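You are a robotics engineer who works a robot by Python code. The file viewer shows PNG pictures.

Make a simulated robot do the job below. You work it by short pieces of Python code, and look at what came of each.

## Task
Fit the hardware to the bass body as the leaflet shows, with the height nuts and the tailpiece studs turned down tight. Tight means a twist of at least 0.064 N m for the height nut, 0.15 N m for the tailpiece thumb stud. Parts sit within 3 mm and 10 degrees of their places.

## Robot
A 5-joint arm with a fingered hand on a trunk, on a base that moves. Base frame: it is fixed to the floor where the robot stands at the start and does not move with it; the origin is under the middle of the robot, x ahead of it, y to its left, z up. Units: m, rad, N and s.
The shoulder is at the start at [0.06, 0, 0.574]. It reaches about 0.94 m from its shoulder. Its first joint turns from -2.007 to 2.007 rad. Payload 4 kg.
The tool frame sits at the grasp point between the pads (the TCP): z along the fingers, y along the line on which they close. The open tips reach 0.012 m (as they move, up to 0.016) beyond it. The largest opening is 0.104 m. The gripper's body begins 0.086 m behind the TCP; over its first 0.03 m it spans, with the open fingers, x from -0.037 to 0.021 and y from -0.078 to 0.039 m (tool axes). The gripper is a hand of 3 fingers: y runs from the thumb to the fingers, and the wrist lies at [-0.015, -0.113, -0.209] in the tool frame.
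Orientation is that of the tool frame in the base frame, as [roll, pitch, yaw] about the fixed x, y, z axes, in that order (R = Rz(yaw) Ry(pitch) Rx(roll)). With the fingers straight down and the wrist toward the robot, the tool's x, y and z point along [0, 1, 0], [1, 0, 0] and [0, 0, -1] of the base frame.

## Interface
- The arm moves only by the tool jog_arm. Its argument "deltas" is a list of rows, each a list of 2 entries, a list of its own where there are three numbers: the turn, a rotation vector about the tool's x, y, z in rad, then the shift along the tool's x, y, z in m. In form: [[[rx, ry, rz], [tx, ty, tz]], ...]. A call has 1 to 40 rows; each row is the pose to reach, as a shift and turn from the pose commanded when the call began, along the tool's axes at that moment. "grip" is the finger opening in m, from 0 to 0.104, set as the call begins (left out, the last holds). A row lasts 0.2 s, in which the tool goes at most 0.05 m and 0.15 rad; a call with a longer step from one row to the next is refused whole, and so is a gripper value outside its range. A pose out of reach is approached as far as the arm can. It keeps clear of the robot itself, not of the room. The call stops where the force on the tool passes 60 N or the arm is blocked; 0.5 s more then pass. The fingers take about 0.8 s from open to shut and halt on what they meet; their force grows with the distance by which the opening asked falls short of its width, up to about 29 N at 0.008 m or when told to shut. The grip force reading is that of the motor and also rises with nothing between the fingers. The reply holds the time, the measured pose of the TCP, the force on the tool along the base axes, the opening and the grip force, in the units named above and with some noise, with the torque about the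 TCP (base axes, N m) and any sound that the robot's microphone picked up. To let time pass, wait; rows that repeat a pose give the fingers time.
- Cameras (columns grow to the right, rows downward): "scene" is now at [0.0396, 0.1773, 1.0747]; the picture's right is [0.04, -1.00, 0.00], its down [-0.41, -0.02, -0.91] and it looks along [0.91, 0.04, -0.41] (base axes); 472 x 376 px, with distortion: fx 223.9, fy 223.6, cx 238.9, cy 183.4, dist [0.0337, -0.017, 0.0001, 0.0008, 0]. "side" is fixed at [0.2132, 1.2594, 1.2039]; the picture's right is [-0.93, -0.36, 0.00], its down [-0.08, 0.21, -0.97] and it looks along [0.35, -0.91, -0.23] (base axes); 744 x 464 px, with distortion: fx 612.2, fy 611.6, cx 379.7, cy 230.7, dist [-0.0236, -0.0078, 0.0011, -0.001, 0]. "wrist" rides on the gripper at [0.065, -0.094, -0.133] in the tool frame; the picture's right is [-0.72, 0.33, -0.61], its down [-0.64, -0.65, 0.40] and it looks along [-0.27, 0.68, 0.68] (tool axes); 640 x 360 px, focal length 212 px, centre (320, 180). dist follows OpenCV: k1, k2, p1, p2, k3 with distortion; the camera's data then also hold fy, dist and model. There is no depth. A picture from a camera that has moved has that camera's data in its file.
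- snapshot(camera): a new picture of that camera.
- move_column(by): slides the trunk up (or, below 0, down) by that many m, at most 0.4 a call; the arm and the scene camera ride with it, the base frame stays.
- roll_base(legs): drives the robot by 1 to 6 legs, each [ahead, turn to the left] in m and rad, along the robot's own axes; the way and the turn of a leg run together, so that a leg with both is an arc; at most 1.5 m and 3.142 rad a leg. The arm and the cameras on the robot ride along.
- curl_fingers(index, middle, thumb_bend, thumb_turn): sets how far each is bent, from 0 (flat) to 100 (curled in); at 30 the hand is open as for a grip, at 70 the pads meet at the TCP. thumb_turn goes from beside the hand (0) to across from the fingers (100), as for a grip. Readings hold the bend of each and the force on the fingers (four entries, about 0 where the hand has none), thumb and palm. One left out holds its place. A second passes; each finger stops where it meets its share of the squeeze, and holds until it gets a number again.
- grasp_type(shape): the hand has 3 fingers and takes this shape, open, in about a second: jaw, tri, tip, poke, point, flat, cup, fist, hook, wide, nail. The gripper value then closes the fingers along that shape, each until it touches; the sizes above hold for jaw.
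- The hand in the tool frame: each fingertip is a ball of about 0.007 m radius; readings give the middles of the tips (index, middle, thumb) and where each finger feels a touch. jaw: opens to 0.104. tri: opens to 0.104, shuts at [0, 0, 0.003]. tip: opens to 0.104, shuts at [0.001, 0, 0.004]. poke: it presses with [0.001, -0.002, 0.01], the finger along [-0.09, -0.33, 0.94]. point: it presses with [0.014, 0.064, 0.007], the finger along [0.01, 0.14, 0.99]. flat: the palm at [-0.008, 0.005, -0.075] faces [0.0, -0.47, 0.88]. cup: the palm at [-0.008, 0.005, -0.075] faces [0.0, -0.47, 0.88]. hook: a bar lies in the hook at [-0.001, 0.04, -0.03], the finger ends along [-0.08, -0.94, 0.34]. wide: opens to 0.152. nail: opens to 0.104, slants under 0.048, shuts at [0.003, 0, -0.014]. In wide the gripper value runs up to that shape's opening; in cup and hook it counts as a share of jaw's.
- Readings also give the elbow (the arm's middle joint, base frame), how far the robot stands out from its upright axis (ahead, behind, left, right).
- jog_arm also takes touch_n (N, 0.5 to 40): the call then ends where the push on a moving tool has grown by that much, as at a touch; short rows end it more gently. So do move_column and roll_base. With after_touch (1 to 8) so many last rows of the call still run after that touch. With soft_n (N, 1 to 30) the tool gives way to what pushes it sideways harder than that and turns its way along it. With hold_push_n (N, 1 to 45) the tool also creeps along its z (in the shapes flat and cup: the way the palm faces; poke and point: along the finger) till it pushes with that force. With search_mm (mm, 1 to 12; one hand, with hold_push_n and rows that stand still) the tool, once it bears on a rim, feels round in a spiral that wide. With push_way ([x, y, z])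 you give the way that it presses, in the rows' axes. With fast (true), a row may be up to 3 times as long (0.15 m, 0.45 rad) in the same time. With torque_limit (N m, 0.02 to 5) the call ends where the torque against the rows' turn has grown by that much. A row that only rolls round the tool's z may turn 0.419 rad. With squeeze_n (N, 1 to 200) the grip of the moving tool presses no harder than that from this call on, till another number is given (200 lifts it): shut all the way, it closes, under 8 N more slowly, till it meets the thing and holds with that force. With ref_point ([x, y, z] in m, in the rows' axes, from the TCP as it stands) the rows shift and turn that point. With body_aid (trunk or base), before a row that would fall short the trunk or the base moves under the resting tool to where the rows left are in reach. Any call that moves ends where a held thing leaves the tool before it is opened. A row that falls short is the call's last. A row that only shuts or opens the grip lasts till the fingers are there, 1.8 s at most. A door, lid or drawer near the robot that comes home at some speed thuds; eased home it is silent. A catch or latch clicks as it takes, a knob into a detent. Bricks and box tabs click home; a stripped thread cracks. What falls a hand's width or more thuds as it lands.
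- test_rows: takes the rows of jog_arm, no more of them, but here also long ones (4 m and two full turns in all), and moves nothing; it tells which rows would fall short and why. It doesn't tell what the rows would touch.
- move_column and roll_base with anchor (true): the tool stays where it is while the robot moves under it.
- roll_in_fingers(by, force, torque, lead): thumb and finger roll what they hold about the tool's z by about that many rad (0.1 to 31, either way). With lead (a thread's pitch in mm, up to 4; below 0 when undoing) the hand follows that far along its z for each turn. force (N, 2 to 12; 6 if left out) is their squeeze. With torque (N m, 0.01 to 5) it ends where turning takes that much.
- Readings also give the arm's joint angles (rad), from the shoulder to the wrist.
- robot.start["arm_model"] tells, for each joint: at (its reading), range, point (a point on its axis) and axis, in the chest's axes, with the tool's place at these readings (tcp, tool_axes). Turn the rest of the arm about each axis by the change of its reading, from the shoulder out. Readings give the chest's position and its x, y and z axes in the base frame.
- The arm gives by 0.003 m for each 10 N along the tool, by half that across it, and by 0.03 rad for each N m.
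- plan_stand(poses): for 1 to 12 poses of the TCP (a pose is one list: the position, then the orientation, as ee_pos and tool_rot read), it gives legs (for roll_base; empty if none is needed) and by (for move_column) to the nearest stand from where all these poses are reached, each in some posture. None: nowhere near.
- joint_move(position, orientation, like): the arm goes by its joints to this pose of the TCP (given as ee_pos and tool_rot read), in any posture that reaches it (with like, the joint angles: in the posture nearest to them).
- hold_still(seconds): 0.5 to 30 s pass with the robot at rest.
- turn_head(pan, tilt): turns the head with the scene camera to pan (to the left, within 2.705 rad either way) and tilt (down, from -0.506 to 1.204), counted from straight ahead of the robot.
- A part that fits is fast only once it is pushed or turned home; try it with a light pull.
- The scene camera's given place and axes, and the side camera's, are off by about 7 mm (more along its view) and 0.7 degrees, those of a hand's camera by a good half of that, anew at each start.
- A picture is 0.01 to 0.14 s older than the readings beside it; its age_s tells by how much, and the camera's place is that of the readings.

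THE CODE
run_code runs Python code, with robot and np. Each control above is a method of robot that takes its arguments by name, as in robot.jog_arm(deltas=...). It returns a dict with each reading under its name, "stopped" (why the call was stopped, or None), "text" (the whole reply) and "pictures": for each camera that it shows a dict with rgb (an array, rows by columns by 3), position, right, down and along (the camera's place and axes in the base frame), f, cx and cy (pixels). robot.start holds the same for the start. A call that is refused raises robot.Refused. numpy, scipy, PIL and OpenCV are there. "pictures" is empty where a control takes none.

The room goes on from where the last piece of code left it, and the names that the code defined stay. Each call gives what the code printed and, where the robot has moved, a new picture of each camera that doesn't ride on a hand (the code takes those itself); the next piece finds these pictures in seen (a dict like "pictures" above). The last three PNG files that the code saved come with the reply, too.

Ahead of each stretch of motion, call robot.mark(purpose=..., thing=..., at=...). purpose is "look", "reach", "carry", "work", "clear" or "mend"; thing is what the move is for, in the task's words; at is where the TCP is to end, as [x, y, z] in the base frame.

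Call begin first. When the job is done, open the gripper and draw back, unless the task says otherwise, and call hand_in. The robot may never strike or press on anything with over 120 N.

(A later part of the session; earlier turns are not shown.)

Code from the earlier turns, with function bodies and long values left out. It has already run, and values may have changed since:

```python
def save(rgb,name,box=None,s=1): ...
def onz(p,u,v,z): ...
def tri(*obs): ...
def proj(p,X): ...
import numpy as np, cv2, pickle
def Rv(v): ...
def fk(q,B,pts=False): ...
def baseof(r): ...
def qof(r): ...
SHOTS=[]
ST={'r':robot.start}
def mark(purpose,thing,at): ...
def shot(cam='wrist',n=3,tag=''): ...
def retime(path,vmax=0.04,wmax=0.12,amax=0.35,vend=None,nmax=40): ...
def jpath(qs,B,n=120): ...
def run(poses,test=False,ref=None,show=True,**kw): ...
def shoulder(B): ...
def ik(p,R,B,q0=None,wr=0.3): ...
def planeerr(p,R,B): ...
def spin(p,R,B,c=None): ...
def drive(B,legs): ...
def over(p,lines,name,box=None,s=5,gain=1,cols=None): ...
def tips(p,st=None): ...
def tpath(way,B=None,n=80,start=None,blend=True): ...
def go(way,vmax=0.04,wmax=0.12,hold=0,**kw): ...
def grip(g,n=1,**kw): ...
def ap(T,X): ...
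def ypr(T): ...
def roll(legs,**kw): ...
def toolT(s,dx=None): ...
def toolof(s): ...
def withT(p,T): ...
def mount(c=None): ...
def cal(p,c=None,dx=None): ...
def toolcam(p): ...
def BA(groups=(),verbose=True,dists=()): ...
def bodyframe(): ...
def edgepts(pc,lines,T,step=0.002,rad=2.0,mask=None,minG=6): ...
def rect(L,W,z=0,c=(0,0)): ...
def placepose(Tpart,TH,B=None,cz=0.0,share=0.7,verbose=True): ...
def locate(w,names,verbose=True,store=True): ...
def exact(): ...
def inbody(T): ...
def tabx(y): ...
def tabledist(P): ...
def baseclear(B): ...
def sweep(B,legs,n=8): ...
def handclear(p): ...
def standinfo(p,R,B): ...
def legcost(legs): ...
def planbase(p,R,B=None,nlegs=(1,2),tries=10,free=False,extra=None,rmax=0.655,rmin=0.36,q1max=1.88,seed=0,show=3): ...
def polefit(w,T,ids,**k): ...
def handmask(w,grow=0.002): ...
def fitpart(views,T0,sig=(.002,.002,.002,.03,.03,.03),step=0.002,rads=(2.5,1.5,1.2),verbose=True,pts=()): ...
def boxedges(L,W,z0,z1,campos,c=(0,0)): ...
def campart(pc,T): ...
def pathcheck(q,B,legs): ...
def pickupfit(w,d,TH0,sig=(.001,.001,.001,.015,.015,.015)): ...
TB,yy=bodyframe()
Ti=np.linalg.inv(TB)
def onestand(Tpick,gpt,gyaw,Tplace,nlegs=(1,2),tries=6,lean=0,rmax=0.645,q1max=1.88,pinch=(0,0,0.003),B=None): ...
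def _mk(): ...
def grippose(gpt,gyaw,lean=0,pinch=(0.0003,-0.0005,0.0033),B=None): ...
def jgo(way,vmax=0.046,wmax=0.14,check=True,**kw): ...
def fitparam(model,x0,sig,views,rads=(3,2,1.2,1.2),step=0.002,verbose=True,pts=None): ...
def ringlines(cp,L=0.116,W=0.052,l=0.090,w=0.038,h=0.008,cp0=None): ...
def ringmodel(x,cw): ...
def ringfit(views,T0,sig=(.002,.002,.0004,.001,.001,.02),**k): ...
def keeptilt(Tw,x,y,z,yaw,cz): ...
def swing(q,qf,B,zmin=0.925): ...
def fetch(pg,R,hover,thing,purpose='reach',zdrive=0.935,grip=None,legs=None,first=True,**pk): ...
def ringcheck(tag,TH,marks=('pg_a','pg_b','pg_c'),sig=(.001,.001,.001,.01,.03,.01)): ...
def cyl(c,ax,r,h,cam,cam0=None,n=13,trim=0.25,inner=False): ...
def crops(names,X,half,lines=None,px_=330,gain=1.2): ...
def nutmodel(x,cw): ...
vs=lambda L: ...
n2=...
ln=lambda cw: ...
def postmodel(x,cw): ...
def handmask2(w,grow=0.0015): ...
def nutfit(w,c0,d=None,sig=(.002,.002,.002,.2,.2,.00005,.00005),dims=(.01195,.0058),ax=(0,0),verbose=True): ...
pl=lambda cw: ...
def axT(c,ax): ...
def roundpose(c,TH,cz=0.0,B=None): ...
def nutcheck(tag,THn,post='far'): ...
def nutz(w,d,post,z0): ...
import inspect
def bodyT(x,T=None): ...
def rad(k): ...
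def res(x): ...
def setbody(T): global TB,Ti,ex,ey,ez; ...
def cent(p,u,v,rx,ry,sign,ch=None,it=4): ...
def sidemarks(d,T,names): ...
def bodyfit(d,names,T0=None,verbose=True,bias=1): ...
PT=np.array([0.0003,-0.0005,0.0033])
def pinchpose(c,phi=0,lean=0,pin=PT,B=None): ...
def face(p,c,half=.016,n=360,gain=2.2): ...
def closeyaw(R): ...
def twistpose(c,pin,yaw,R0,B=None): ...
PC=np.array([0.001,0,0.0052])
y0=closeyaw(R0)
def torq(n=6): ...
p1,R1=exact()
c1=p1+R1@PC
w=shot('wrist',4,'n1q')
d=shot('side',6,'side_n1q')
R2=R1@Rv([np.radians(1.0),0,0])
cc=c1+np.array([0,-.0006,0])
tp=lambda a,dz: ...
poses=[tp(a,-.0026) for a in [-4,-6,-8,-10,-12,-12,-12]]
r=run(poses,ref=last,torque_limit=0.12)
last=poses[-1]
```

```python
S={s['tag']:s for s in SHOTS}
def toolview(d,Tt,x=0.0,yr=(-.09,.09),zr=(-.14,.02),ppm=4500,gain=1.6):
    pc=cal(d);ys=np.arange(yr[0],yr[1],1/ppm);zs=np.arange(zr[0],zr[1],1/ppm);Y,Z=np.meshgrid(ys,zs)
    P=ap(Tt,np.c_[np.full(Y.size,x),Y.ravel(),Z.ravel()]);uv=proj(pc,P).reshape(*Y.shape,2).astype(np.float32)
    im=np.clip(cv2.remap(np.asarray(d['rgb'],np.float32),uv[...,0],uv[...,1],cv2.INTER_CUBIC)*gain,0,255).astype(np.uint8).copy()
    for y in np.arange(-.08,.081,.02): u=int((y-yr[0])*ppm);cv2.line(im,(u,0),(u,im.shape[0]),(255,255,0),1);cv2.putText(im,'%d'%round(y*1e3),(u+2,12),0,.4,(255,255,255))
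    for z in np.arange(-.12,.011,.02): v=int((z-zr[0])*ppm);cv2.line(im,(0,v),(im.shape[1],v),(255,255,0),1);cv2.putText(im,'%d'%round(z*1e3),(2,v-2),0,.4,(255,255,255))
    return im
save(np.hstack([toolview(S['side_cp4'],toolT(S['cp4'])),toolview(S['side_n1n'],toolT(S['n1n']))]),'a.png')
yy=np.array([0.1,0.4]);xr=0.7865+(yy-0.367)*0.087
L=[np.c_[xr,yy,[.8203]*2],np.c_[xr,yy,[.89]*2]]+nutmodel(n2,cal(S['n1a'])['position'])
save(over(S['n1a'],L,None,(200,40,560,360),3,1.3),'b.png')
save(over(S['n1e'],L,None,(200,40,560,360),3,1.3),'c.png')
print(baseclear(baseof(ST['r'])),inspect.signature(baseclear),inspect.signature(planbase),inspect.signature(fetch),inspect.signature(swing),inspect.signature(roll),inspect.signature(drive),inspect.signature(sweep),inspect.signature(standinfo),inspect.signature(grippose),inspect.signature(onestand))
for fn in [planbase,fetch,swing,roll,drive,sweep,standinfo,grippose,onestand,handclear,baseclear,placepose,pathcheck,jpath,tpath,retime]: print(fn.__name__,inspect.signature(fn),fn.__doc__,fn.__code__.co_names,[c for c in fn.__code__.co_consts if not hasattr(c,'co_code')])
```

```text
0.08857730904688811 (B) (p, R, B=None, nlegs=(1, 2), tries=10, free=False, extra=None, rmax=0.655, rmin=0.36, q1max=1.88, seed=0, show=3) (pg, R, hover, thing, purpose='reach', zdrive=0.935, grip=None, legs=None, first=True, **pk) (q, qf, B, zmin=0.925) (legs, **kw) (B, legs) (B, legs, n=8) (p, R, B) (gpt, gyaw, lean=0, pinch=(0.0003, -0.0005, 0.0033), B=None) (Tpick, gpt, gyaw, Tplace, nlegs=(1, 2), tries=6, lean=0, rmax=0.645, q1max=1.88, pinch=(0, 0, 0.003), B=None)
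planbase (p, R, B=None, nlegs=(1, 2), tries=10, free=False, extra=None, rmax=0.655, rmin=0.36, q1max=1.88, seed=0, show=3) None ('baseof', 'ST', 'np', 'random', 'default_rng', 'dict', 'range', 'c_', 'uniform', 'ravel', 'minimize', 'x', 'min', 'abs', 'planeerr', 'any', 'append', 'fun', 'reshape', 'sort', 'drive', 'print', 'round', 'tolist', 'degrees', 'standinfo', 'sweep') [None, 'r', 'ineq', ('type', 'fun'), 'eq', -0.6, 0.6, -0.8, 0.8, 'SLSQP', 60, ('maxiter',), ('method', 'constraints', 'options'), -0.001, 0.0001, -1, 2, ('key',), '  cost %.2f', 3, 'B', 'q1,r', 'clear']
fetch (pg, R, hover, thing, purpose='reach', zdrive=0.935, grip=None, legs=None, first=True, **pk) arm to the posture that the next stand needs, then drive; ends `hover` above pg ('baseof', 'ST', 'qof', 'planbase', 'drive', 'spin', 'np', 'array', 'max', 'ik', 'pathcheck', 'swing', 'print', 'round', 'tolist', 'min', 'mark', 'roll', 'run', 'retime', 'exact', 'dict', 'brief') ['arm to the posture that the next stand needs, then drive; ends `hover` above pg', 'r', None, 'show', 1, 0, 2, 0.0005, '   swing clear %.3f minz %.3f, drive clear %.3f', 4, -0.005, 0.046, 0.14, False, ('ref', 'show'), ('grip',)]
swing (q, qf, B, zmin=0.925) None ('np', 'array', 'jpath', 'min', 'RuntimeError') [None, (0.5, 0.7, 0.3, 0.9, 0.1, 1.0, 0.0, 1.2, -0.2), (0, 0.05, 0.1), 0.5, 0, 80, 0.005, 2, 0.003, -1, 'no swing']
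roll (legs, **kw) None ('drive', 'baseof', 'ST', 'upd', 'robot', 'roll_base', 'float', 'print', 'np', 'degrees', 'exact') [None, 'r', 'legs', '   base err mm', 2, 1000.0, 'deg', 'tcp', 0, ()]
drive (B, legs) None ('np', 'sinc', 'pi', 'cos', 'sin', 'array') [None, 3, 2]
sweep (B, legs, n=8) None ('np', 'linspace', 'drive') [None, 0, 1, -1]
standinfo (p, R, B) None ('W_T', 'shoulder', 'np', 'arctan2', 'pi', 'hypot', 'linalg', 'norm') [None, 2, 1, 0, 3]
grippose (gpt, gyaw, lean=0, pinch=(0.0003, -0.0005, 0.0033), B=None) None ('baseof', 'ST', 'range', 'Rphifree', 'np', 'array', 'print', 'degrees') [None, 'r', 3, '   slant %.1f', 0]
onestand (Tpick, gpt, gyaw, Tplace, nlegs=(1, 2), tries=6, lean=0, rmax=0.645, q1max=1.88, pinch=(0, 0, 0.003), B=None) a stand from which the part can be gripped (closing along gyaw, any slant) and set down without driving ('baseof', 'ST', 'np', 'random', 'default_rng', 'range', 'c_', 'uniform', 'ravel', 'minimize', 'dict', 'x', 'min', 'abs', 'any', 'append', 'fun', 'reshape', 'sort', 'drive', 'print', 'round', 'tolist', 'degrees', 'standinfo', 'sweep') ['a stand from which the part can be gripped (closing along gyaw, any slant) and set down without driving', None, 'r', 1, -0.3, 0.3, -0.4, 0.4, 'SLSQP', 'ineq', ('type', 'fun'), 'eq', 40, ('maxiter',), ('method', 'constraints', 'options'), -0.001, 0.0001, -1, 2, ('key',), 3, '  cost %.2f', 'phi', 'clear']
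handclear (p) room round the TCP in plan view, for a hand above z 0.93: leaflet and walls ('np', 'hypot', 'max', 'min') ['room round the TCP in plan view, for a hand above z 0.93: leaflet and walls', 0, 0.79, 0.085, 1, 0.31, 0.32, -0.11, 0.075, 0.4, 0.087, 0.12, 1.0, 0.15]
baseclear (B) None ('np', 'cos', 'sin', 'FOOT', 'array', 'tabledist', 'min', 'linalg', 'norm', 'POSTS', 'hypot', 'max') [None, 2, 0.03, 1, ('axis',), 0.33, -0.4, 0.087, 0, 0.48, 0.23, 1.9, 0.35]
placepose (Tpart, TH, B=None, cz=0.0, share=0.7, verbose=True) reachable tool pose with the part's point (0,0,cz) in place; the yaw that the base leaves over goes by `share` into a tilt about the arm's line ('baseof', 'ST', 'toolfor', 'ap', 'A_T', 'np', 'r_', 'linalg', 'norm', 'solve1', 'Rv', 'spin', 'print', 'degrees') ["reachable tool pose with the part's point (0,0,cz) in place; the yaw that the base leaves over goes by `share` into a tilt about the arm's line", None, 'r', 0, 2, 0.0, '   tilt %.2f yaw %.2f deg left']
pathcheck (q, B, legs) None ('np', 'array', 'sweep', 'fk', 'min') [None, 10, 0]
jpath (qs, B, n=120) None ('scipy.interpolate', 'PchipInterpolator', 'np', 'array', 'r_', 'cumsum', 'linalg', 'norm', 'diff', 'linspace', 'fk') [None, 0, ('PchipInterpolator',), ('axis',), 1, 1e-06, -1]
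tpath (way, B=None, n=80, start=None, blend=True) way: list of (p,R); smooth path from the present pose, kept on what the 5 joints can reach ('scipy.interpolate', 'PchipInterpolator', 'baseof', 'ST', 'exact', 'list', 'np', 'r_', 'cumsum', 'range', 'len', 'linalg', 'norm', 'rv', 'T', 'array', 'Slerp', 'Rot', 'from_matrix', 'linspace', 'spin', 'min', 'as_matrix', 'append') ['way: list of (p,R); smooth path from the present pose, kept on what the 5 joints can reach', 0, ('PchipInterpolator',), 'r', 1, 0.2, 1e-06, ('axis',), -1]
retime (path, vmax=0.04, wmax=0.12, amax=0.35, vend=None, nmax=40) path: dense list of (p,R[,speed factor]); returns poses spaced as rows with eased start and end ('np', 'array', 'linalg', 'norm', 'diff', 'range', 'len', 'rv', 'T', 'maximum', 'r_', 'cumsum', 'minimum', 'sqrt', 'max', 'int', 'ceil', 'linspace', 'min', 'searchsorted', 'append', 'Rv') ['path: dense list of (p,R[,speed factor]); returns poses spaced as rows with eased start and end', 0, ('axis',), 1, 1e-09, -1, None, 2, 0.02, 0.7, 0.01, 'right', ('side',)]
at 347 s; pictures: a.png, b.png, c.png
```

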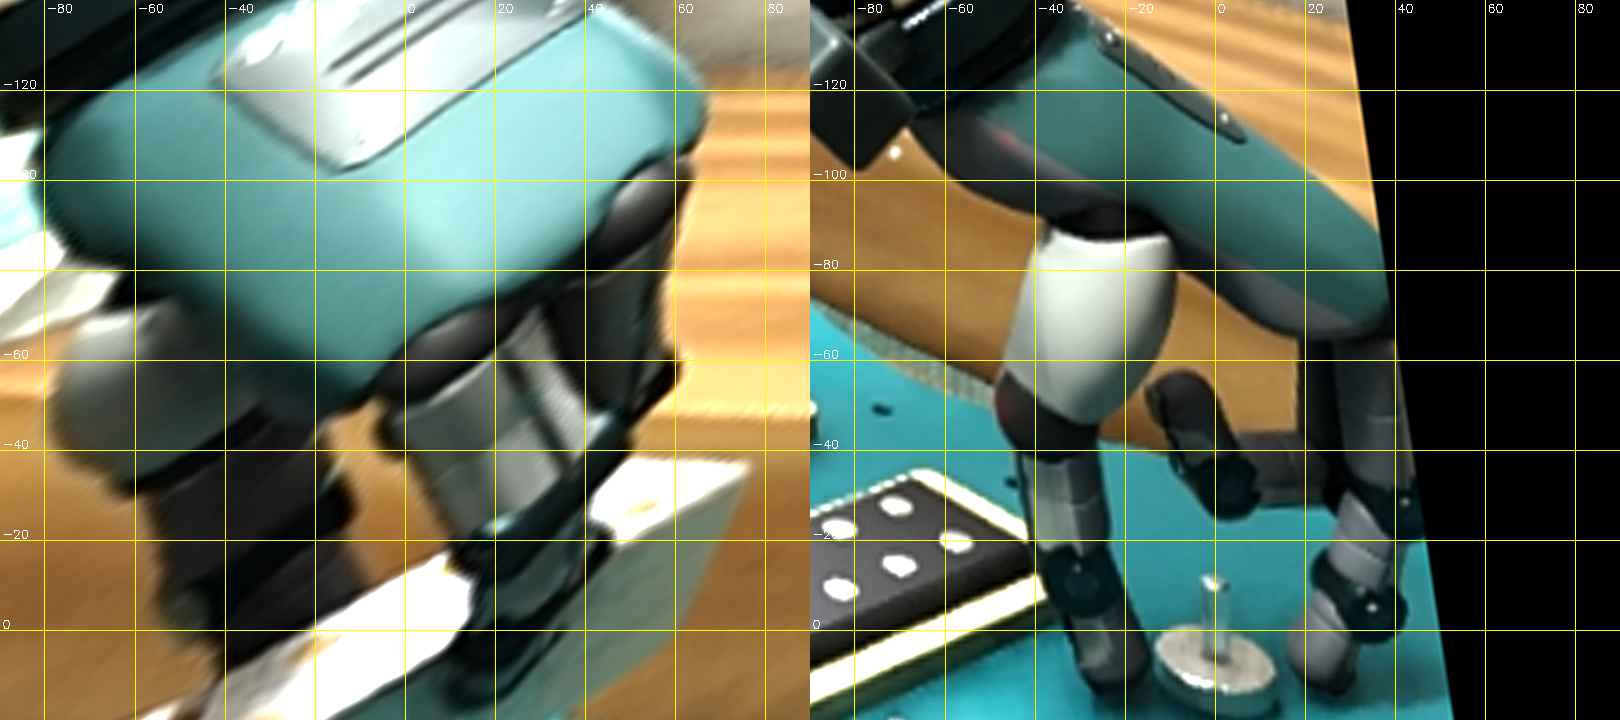

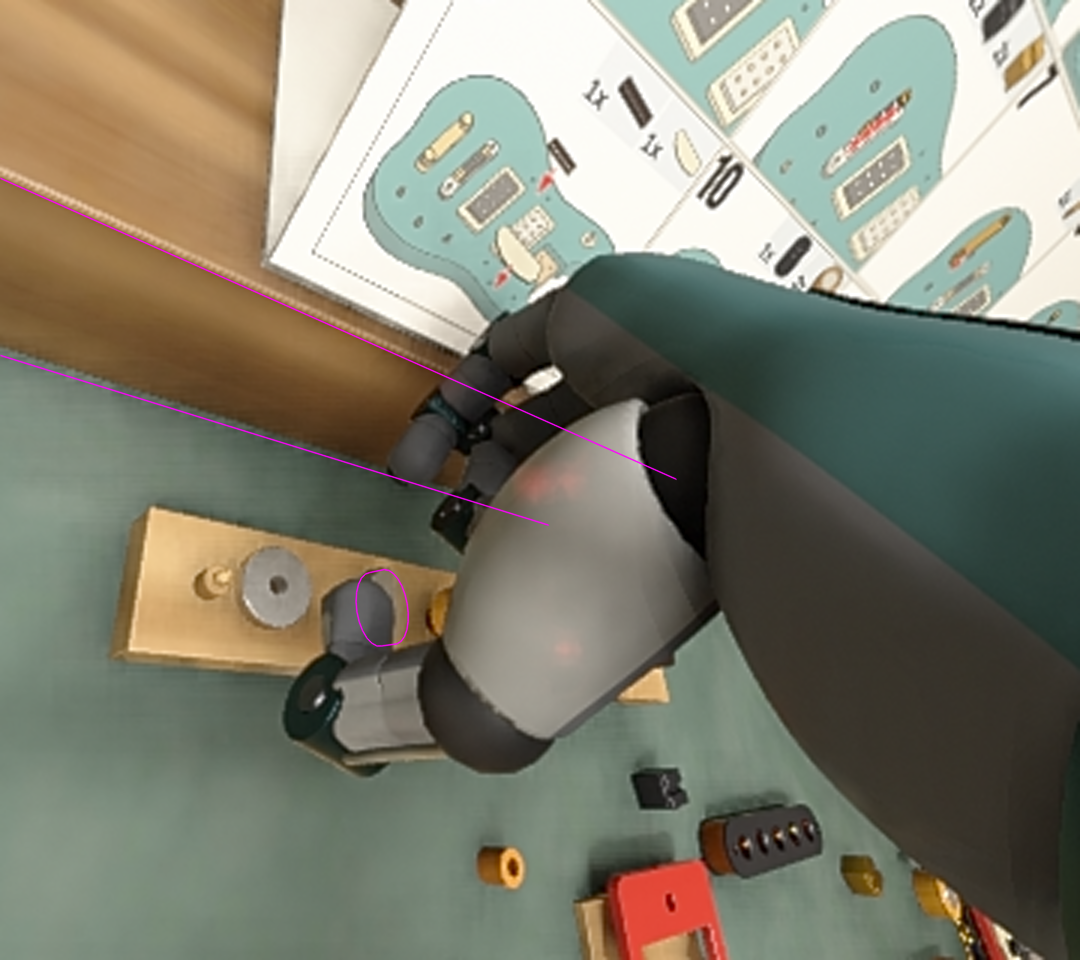

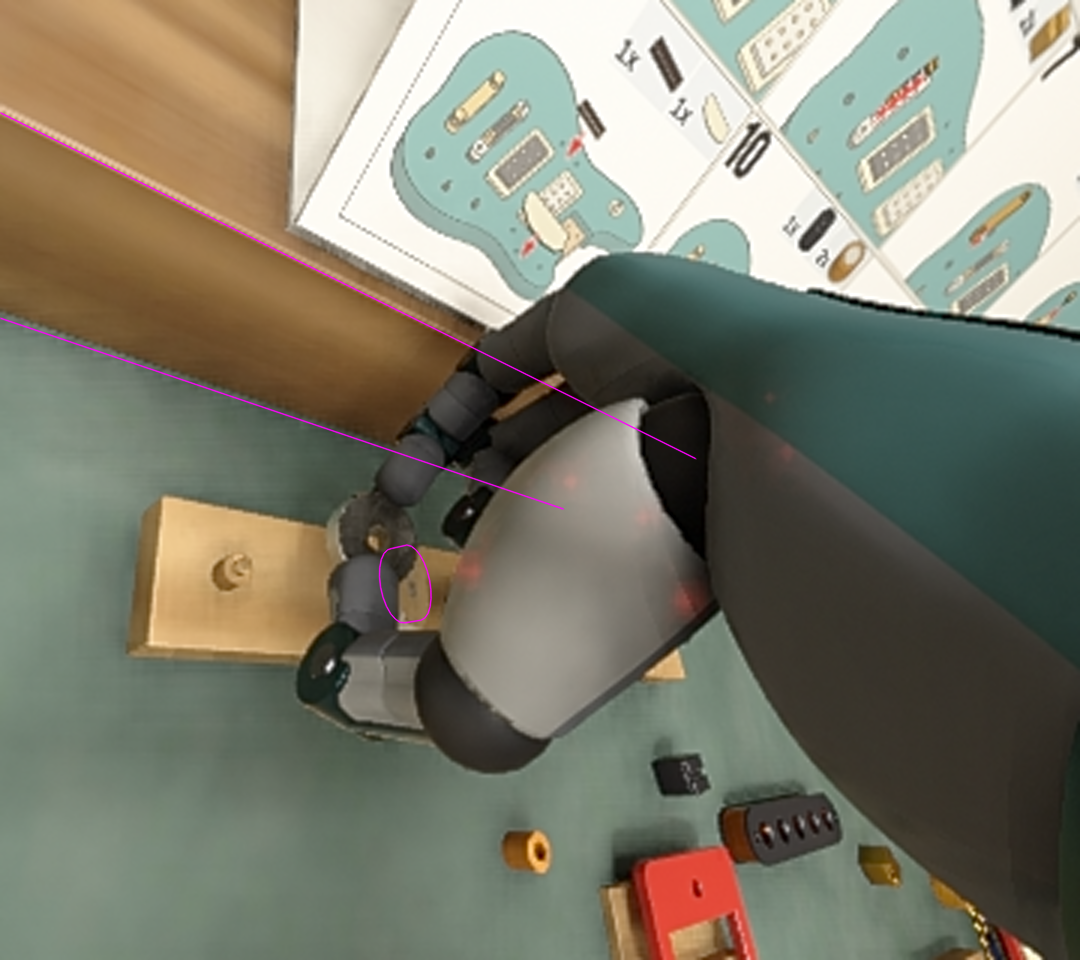

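```python
pl_,Rl_=last
pe,Re=pinchpose(ap(TB,[0.045,0.055,0.075]))
mark('clear','height nut',pe)
poses=[(pl_+[0,0,.002],Rl_),(pl_+[0,0,.005],Rl_)]+retime(tpath([(pl_+[0,0,.03],Rl_),(pe,Re)],start=(pl_+[0,0,.005],Rl_)),0.025,0.1)
r=run(poses,ref=last,grip=0.034);print(exact())
def Raxis(zdir,yaw):
    z=np.array(zdir,float);z/=np.linalg.norm(z);y=np.array([np.cos(yaw),np.sin(yaw),0.]);y[2]=-(y@z)/z[2];y/=np.linalg.norm(y);return np.c_[np.cross(y,z),y,z]
a2=np.array([n2[3],n2[4],1]);a2/=np.linalg.norm(a2)
for yw in [-8,-14]:
    Rg=Raxis(-a2,np.radians(yw));pg=n2[:3]-0.0005*a2-Rg@PT
    print(yw,planbase(pg,Rg,nlegs=(1,),tries=6))
```

```text
t 349.6 F [0.6, 0.0, 1.0] T [-0.01, 0.03, -0.03] gap 0.0349 gf 0.1 ff [0.1, 0.0, 0.0, 0.1, 0.0] q [0.869 0.316 1.737 0.449 0.005] B [0.1575 0.5297 1.36   0.9717]
   err mm [ 0.2087  0.6179 -0.7845] rot deg [ 0.0015  0.3636 -0.1114]
(array([0.6795, 0.8771, 0.9417]), array([[-0.4676,  0.8839, -0.0059],
       [ 0.8839,  0.4676,  0.0006],
       [ 0.0032, -0.0049, -1.    ]]))
  cost 0.70 [[-0.567, 0.289]] B [ 0.12  -0.034] 95 q1,r [1.36 0.5 ] clear 0.0
-8 [array([[-0.567 ,  0.2895]])]
  cost 0.64 [[-0.511, 0.251]] B [0.114 0.022] 92 q1,r [1.41 0.5 ] clear 0.046
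-14 [array([[-0.5108,  0.2512]])]
at 350 s; pictures: scene, side
```

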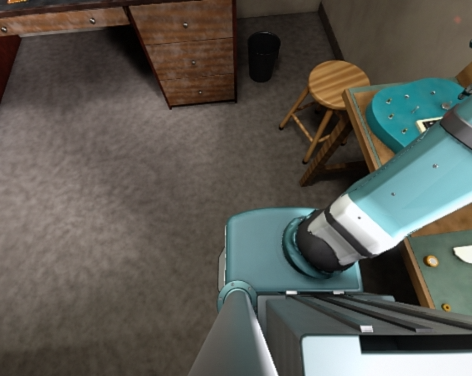

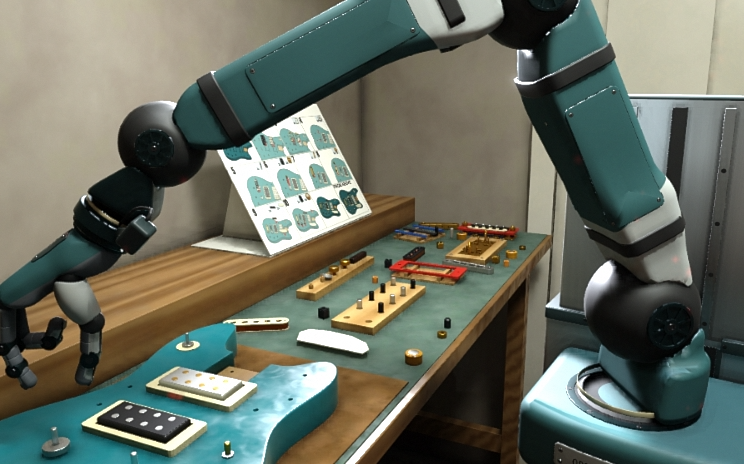

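```python
Rg=Raxis(-a2,np.radians(-14));pg=n2[:3]-0.0005*a2-Rg@PT
legs=np.array([[-0.5108,0.2512]])
Bn=drive(baseof(ST['r']),legs);print(Bn,min(baseclear(b) for b in sweep(baseof(ST['r']),legs)))
ph=pg+[-0.012,-0.012,0.075];ph,Rh,_=spin(ph,Rg,Bn);q,e1,e2=ik(ph,Rh,Bn);print(q,e1,e2,pathcheck(q,baseof(ST['r']),legs))
for b in sweep(baseof(ST['r']),legs): print(fk(q,b)[0].round(3),round(handclear(fk(q,b)[0]),3))
```

```text
[0.1142 0.0221 1.6112 0.9717] 0.045782461873186825
[1.4299 0.3583 1.7671 0.3482 0.5633] 9.320449419623273e-06 0.00010384008225709048 (np.float64(0.004342721700342181), array([[0.7633, 0.5431, 0.9232],
       [0.7527, 0.5083, 0.9232],
       [0.743 , 0.4731, 0.9232],
       [0.7342, 0.4378, 0.9232],
       [0.7263, 0.4022, 0.9232],
       [0.7192, 0.3665, 0.9232],
       [0.7131, 0.3305, 0.9232],
       [0.7079, 0.2945, 0.9232],
       [0.7036, 0.2583, 0.9232],
       [0.7001, 0.222 , 0.9232]]))
[0.761 0.534 0.923] 0.136
[0.748 0.491 0.923] 0.105
[0.736 0.447 0.923] 0.067
[0.726 0.402 0.923] 0.034
[0.718 0.358 0.923] 0.01
[0.71  0.313 0.923] 0.005
[0.705 0.267 0.923] 0.007
[0.7   0.222 0.923] 0.007
at 350 s; pictures: none, as the robot has not moved
```

```python
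q=qof(ST['r']);print(pathcheck(q,baseof(ST['r']),legs))
mark('reach','height nut',pg)
roll(legs)
B=baseof(ST['r']);ph=pg+np.array([-0.004,-0.010,0.055]);ph,Rh,_=spin(ph,Rg,B)
p0,R0=exact()
r=jgo([(ph,Rh)],grip=0.034)
w=shot('wrist',4,'n2a');d=shot('side',6,'side_n2a')
save(over(w,nutmodel(n2,cal(w)['position']),None,(160,60,480,360),4,1.3),'a.png')
```

```text
(np.float64(0.24557923524844882), array([[0.6597, 0.8404, 0.9414],
       [0.6416, 0.8029, 0.9414],
       [0.6246, 0.7649, 0.9414],
       [0.6085, 0.7264, 0.9414],
       [0.5933, 0.6876, 0.9414],
       [0.5792, 0.6485, 0.9414],
       [0.566 , 0.6089, 0.9414],
       [0.5538, 0.5691, 0.9414],
       [0.5426, 0.5289, 0.9414],
       [0.5325, 0.4885, 0.9414]]))
t 352.8 F [0.5, -0.4, 0.1] T [-0.02, 0.0, -0.04] gap 0.0349 gf 0.0 ff [0.0, 0.0, 0.1, 0.1, 0.0] q [0.869 0.314 1.738 0.447 0.005] B [0.1135 0.0304 1.6041 0.9718]
   base err mm [-0.6715  8.3122] deg -0.40916172131647255 tcp [0.5354 0.4942 0.942 ]
   path clear -0.0 min z 0.903
t 355.5 F [-0.4, -0.6, 0.7] T [0.02, -0.02, 0.01] gap 0.0349 gf 0.1 ff [0.1, 0.1, 0.1, 0.0, 0.0] q [1.435 0.401 1.766 0.304 0.564] B [0.1136 0.0307 1.6045 0.9718]
   at [0.7078 0.2247 0.9027] err mm [-0.3191  0.6809 -0.4552] deg [ 0.0411 -0.0776 -0.0257]
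at 356 s; pictures: scene, side, a.png
```

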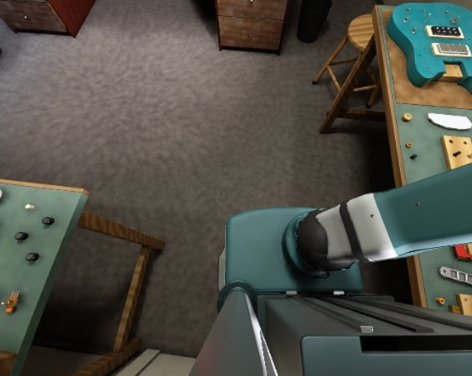

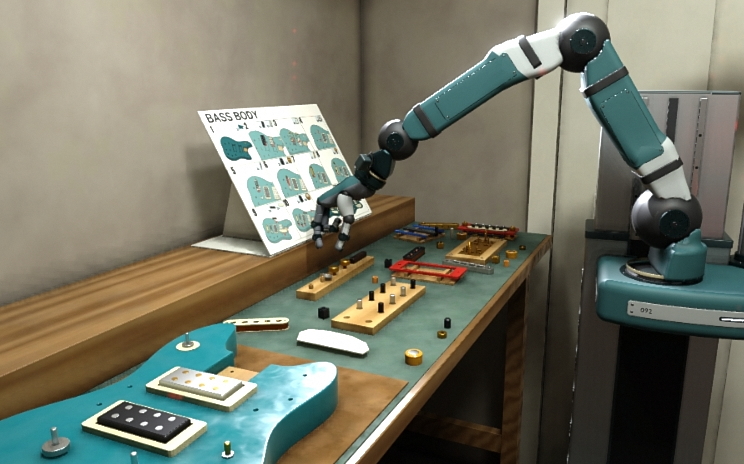

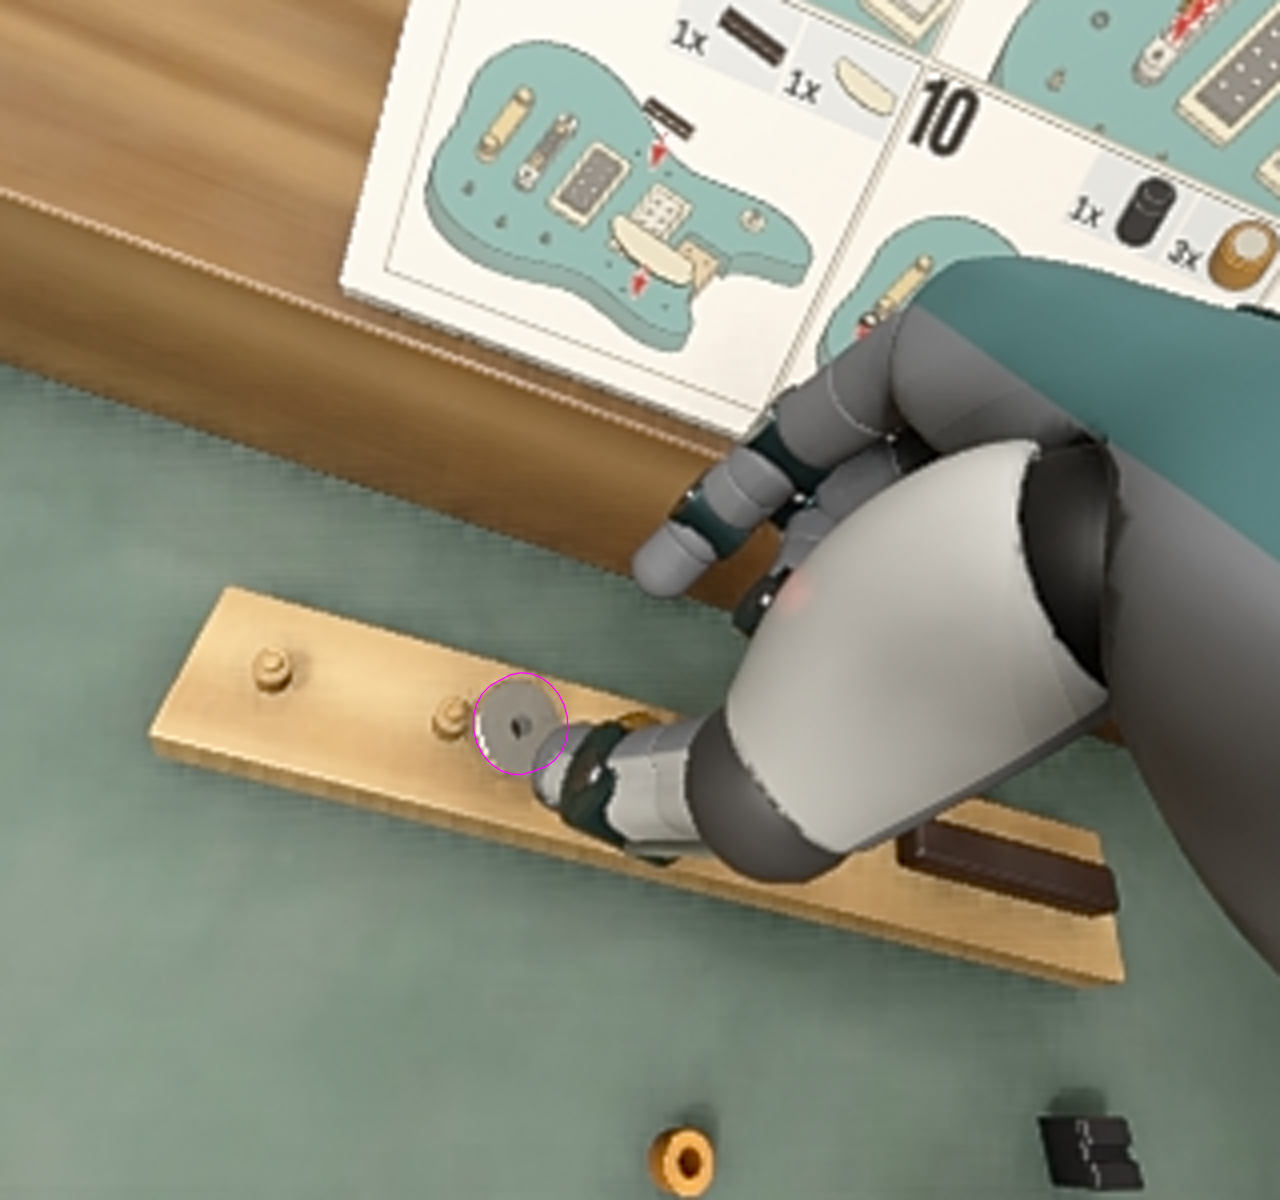

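```python
S={s['tag']:s for s in SHOTS}
x=fitparam(nutmodel,n2,(.002,.002,.0005,.04,.04,.00005,.00005),[(cal(w),handmask(w),1)],rads=(2,1.5,1),step=0.001)
n2b=x.copy()
st1=np.array([0.707,0.197,0.852])
ml=lambda cw:cyl(st1,[0,0,1],.011,.006,cw)+nutmodel(n2b,cw)
vv=[t for t in S if S[t]['cam']=='wrist' and (lambda u:(20<u[0]<620 and 20<u[1]<340))(proj(cal(S[t]),st1)[0]) and (st1-cal(S[t])['position'])@cal(S[t])['along']>0.05 and np.linalg.norm(st1-cal(S[t])['position'])<.4];print(vv)
save(crops([w,d],n2b[:3]+[0,-.02,0],0.05,ml,px_=700,gain=1.3),'a.png')
save(crops([S[t] for t in ['h1','cp1','n1a','n1b']],st1,0.05,ml,px_=380,gain=1.3),'b.png')
```

```text
n 44 med px 0.26 x [ 711.79  234.86  845.77  -61.1  -348.54   11.96    5.72] +- [ 0.25  0.15  0.49 33.11 35.72  0.05  0.05]
['h1', 'bp1', 'bp2', 'bp4', 'bp5', 'bp6', 'cp1', 'cp2', 'cp3', 'ra1', 'ra2', 'n1a', 'n1b', 'n1c', 'n1d', 'n1e', 'n2a']
at 356 s; pictures: a.png, b.png
```

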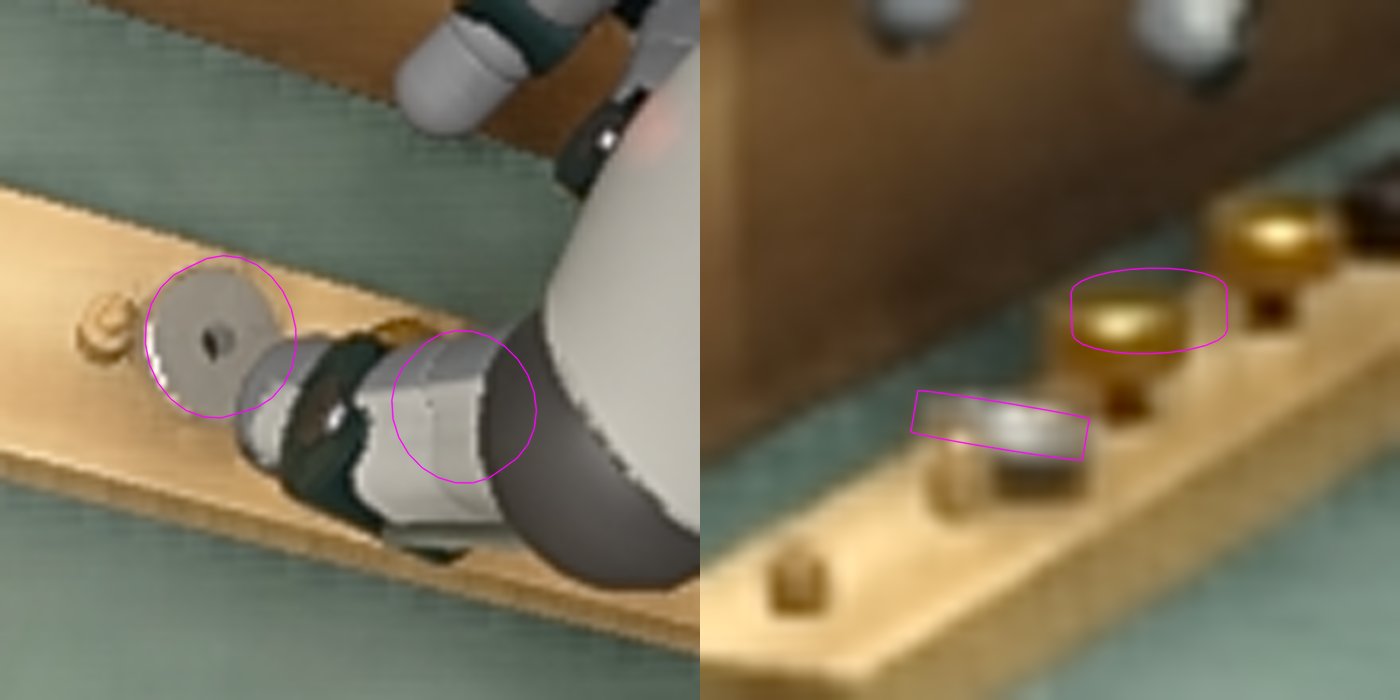

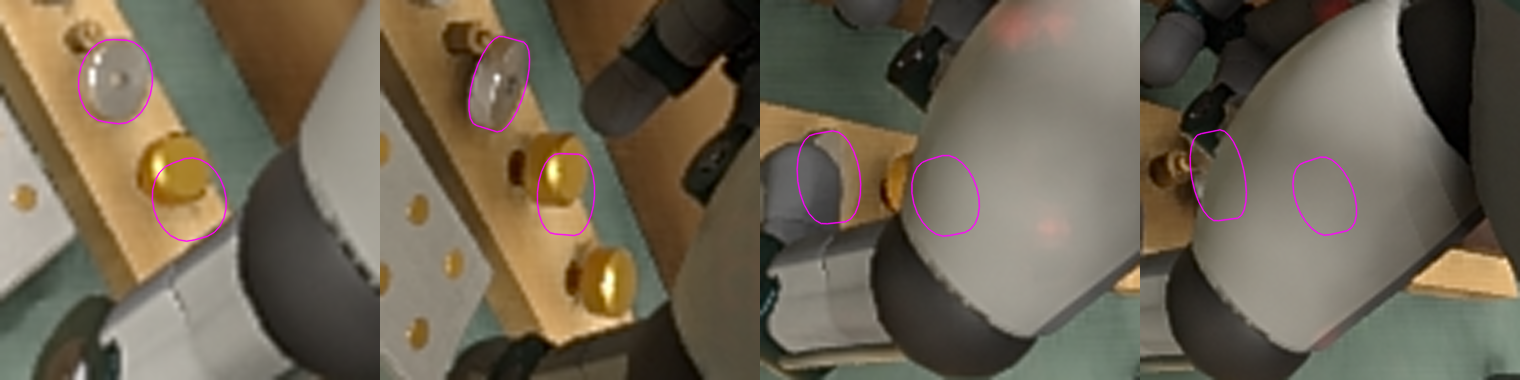

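```python
a2=np.array([-.045,-.351,1]);a2/=np.linalg.norm(a2);cn2=np.array([0.7118,0.2350,0.8458])
B=baseof(ST['r'])
def axispose(c,a,pin=PT,B=None,yaw0=None):
    """reachable pose with tool z along -a and the pinch point at c"""
    B=baseof(ST['r']) if B is None else B
    from scipy.optimize import brentq
    s=shoulder(B);ya=np.arctan2(*(c[:2]-s)[::-1])
    def e(y): R=Raxis(-a,y);return planeerr(c-R@pin,R,B)
    y=brentq(e,ya-1.1,ya+1.1);R=Raxis(-a,y);return c-R@pin,R
pg,Rg=axispose(cn2-0.0008*a2,a2);print(pg,np.degrees(closeyaw(Rg)))
mark('reach','height nut',pg)
r=go([(pg+0.022*a2,Rg),(pg+0.010*a2,Rg)],vmax=0.02)
w=shot('wrist',4,'n2b')
x=fitparam(nutmodel,[*cn2,-.045,-.351,.01195,.0058],(.002,.002,.001,.04,.04,.00005,.00005),[(cal(w),handmask(w),1),(cal(S['n2a']),handmask(S['n2a']),.5)],rads=(2,1.5,1),step=0.001)
print('nut in tool',(ap(np.linalg.inv(toolT(w)),x[:3])*1e3).round(1))
save(crops([w],cn2,0.04,lambda cw:nutmodel(x,cw),px_=800,gain=1.3),'a.png')
```

```text
[0.7121 0.2338 0.848 ] -14.474954487256491
t 356.8 F [0.6, -0.2, 0.1] T [0.03, 0.0, -0.03] gap 0.0349 gf 0.1 ff [0.1, 0.0, 0.0, 0.0, 0.0] q [1.426 0.482 1.785 0.197 0.553] B [0.1135 0.0307 1.6045 0.9718]
   at [0.713  0.2309 0.8589] err mm [1.3323 0.4822 1.4454] deg [-0.1173 -0.0212  0.0583]
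   n 80 med px 0.23 x [ 711.92  234.5   846.24  -39.08 -354.45   11.96    5.8 ] +- [ 0.43  0.17  0.85 27.42 33.27  0.05  0.05]
nut in tool [-1.2 -1.4 13.1]
at 357 s; pictures: scene, side, a.png
```

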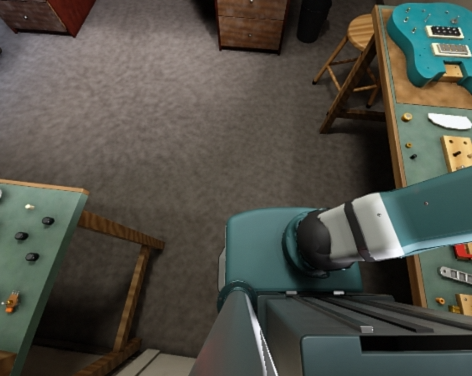

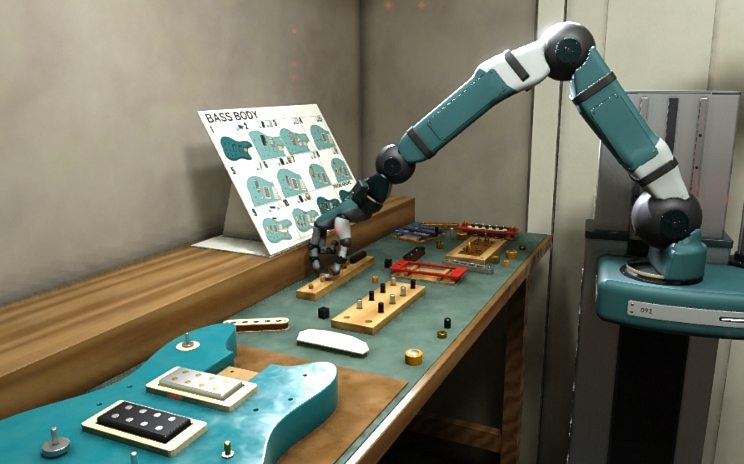

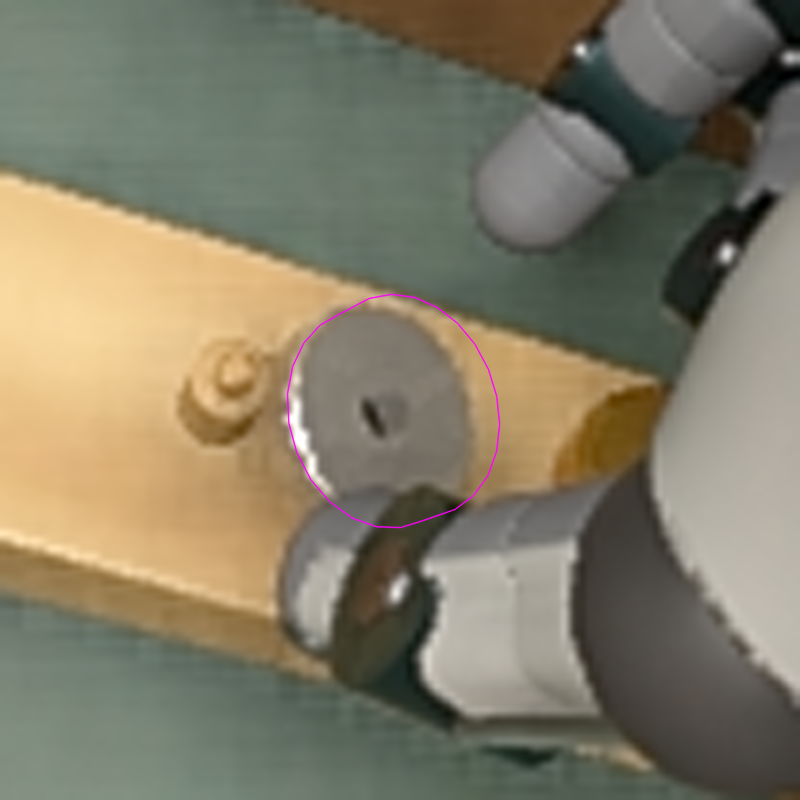

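```python
S={s['tag']:s for s in SHOTS}
def topcircle(x,cw,r=0.0113):
    a=np.array([x[3],x[4],1.]);a/=np.linalg.norm(a);u=np.cross(a,[0,1,0]);u/=np.linalg.norm(u);v=np.cross(a,u);t=np.linspace(0,2*np.pi,41)
    return [x[:3]+r*(np.cos(t)[:,None]*u+np.sin(t)[:,None]*v),x[:3]+0.0028*(np.cos(t)[:,None]*u+np.sin(t)[:,None]*v)]
def zoom(p,X,hp=18,s=16,gain=1.4,lines=None):
    u,v=proj(cal(p),X)[0];u0,v0=int(u)-hp,int(v)-hp
    im=over(p,lines(cal(p)['position']) if lines else [],None,(u0,v0,u0+2*hp,v0+2*hp),s,gain);return im,(u0,v0)
ims=[];
for t in ['n2b','n2a','h1','cp1']:
    im,o=zoom(S[t],cn2,20,10,1.3,lambda cw:topcircle(np.r_[cn2,-.045,-.351],cw));ims.append(im);print(t,o)
save(np.hstack(ims),'a.png')
ims=[zoom(S[t],cn2,20,10,1.3)[0] for t in ['n2b','n2a','h1','cp1']];save(np.hstack(ims),'b.png')
```

```text
n2b (289, 209)
n2a (271, 219)
h1 (284, 204)
cp1 (283, 172)
at 357 s; pictures: a.png, b.png
```

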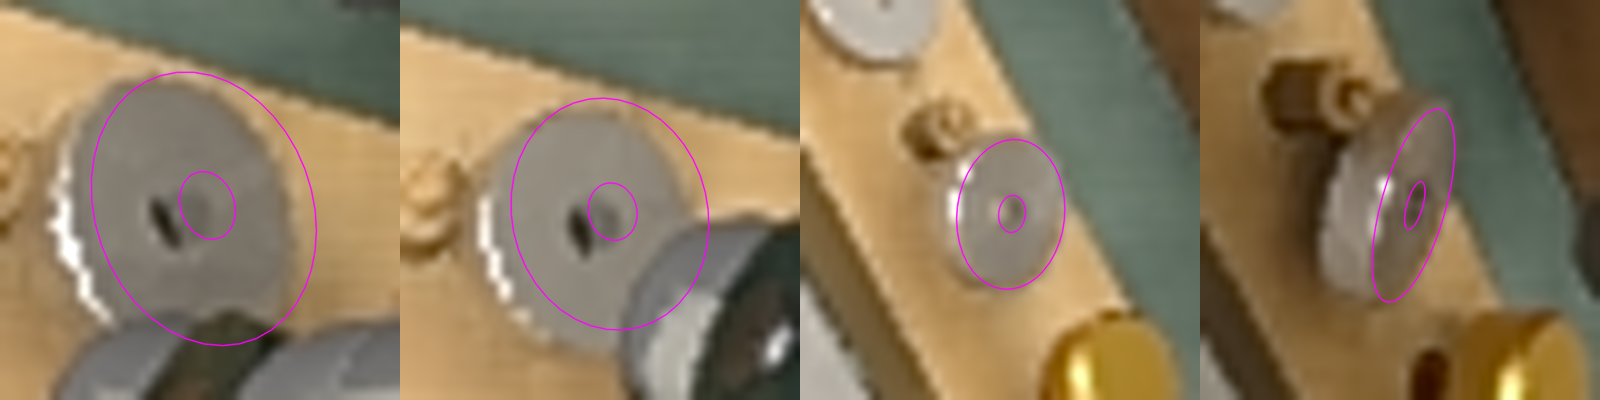

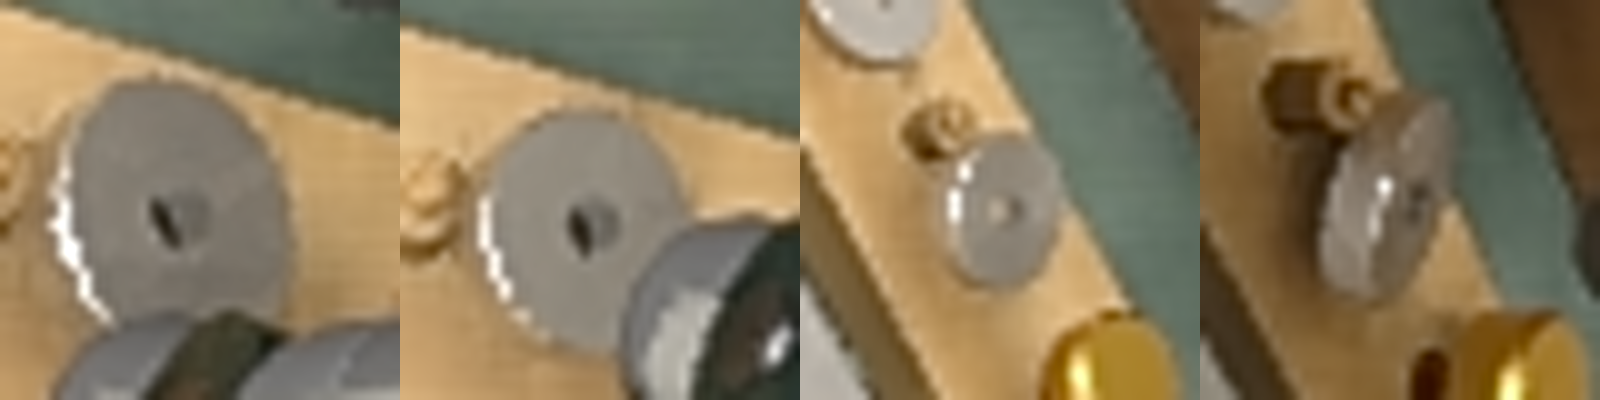

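```python
o={'n2b':(306.6,230.0),'n2a':(289.9,240.7),'h1':(304.3,224.4),'cp1':(304.0,191.8)}
print(tri(*[(cal(S[t]),*o[t]) for t in o]),tri(*[(cal(S[t]),*o[t]) for t in ['n2b','n2a']]),tri(*[(cal(S[t]),*o[t]) for t in ['h1','cp1']]))
for t in o: print(t,onz(cal(S[t]),*o[t],0.8455))
```

```text
(array([0.71  , 0.2369, 0.8474]), [0.0006, 0.0002, 0.0007, 0.0003]) (array([0.7114, 0.2364, 0.8434]), [0.0002, 0.0002]) (array([0.7111, 0.2361, 0.8466]), [0.0, 0.0])
n2b [0.7105 0.237  0.8455]
n2a [0.7105 0.2366 0.8455]
h1 [0.7119 0.2359 0.8455]
cp1 [0.7124 0.2348 0.8455]
at 357 s; pictures: none, as the robot has not moved
```

```python
cn2=np.array([0.7105,0.2369,0.8455])
pg,Rg=axispose(cn2-0.0012*a2,a2);p0,R0=exact()
mark('reach','height nut',pg)
poses=[(p0+(pg-p0)*k,Rg) for k in [.3,.55,.75,.9,1]]
r=run(poses,ref=(p0,R0),grip=0.032,touch_n=2)
r=grip(0,n=4,squeeze_n=5)
w=shot('wrist',4,'n2c');print('pinch',ap(toolT(w),PT),r.get('touch'))
save(crops([w],cn2,0.04,lambda cw:topcircle(np.r_[cn2,-.045,-.351],cw),px_=800,gain=1.3),'a.png')
```

```text
t 358.2 F [0.4, -1.4, -0.2] T [0.01, -0.01, -0.03] gap 0.0323 gf 0.0 ff [0.3, 0.0, 0.0, 0.0, 0.0] q [1.419 0.499 1.801 0.164 0.56 ] B [0.1136 0.0307 1.6045 0.9718]
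   err mm [-0.5214  0.091  -1.1591] rot deg [ 0.202   0.1342 -0.359 ]
t 359.9 F [1.7, 0.4, 2.1] T [0.0, -0.03, -0.01] gap 0.0219 gf 4.6 ff [5.8, 0.0, 0.0, 0.0, 4.6] q [1.419 0.497 1.799 0.166 0.56 ] B [0.1135 0.0307 1.6045 0.9718]
   >> mean force: [1.06, 0.05, 1.83] | touch: [[-0.0023, 0.0148, 0.0071], -, [-0.0005, -0.0138, 0.0064]]
   tips [[-0.0002, 0.0174, 0.0038], [-0.0084, -0.0036, -0.0525], [-0.0005, -0.0175, 0.0032]] ff [5.8, 0.0, 0.0, 0.0, 4.6, 0.1]
pinch [0.7102 0.2364 0.8442] [[-0.0023, 0.0148, 0.0071], None, [-0.0005, -0.0138, 0.0064]]
at 360 s; pictures: scene, side, a.png
```

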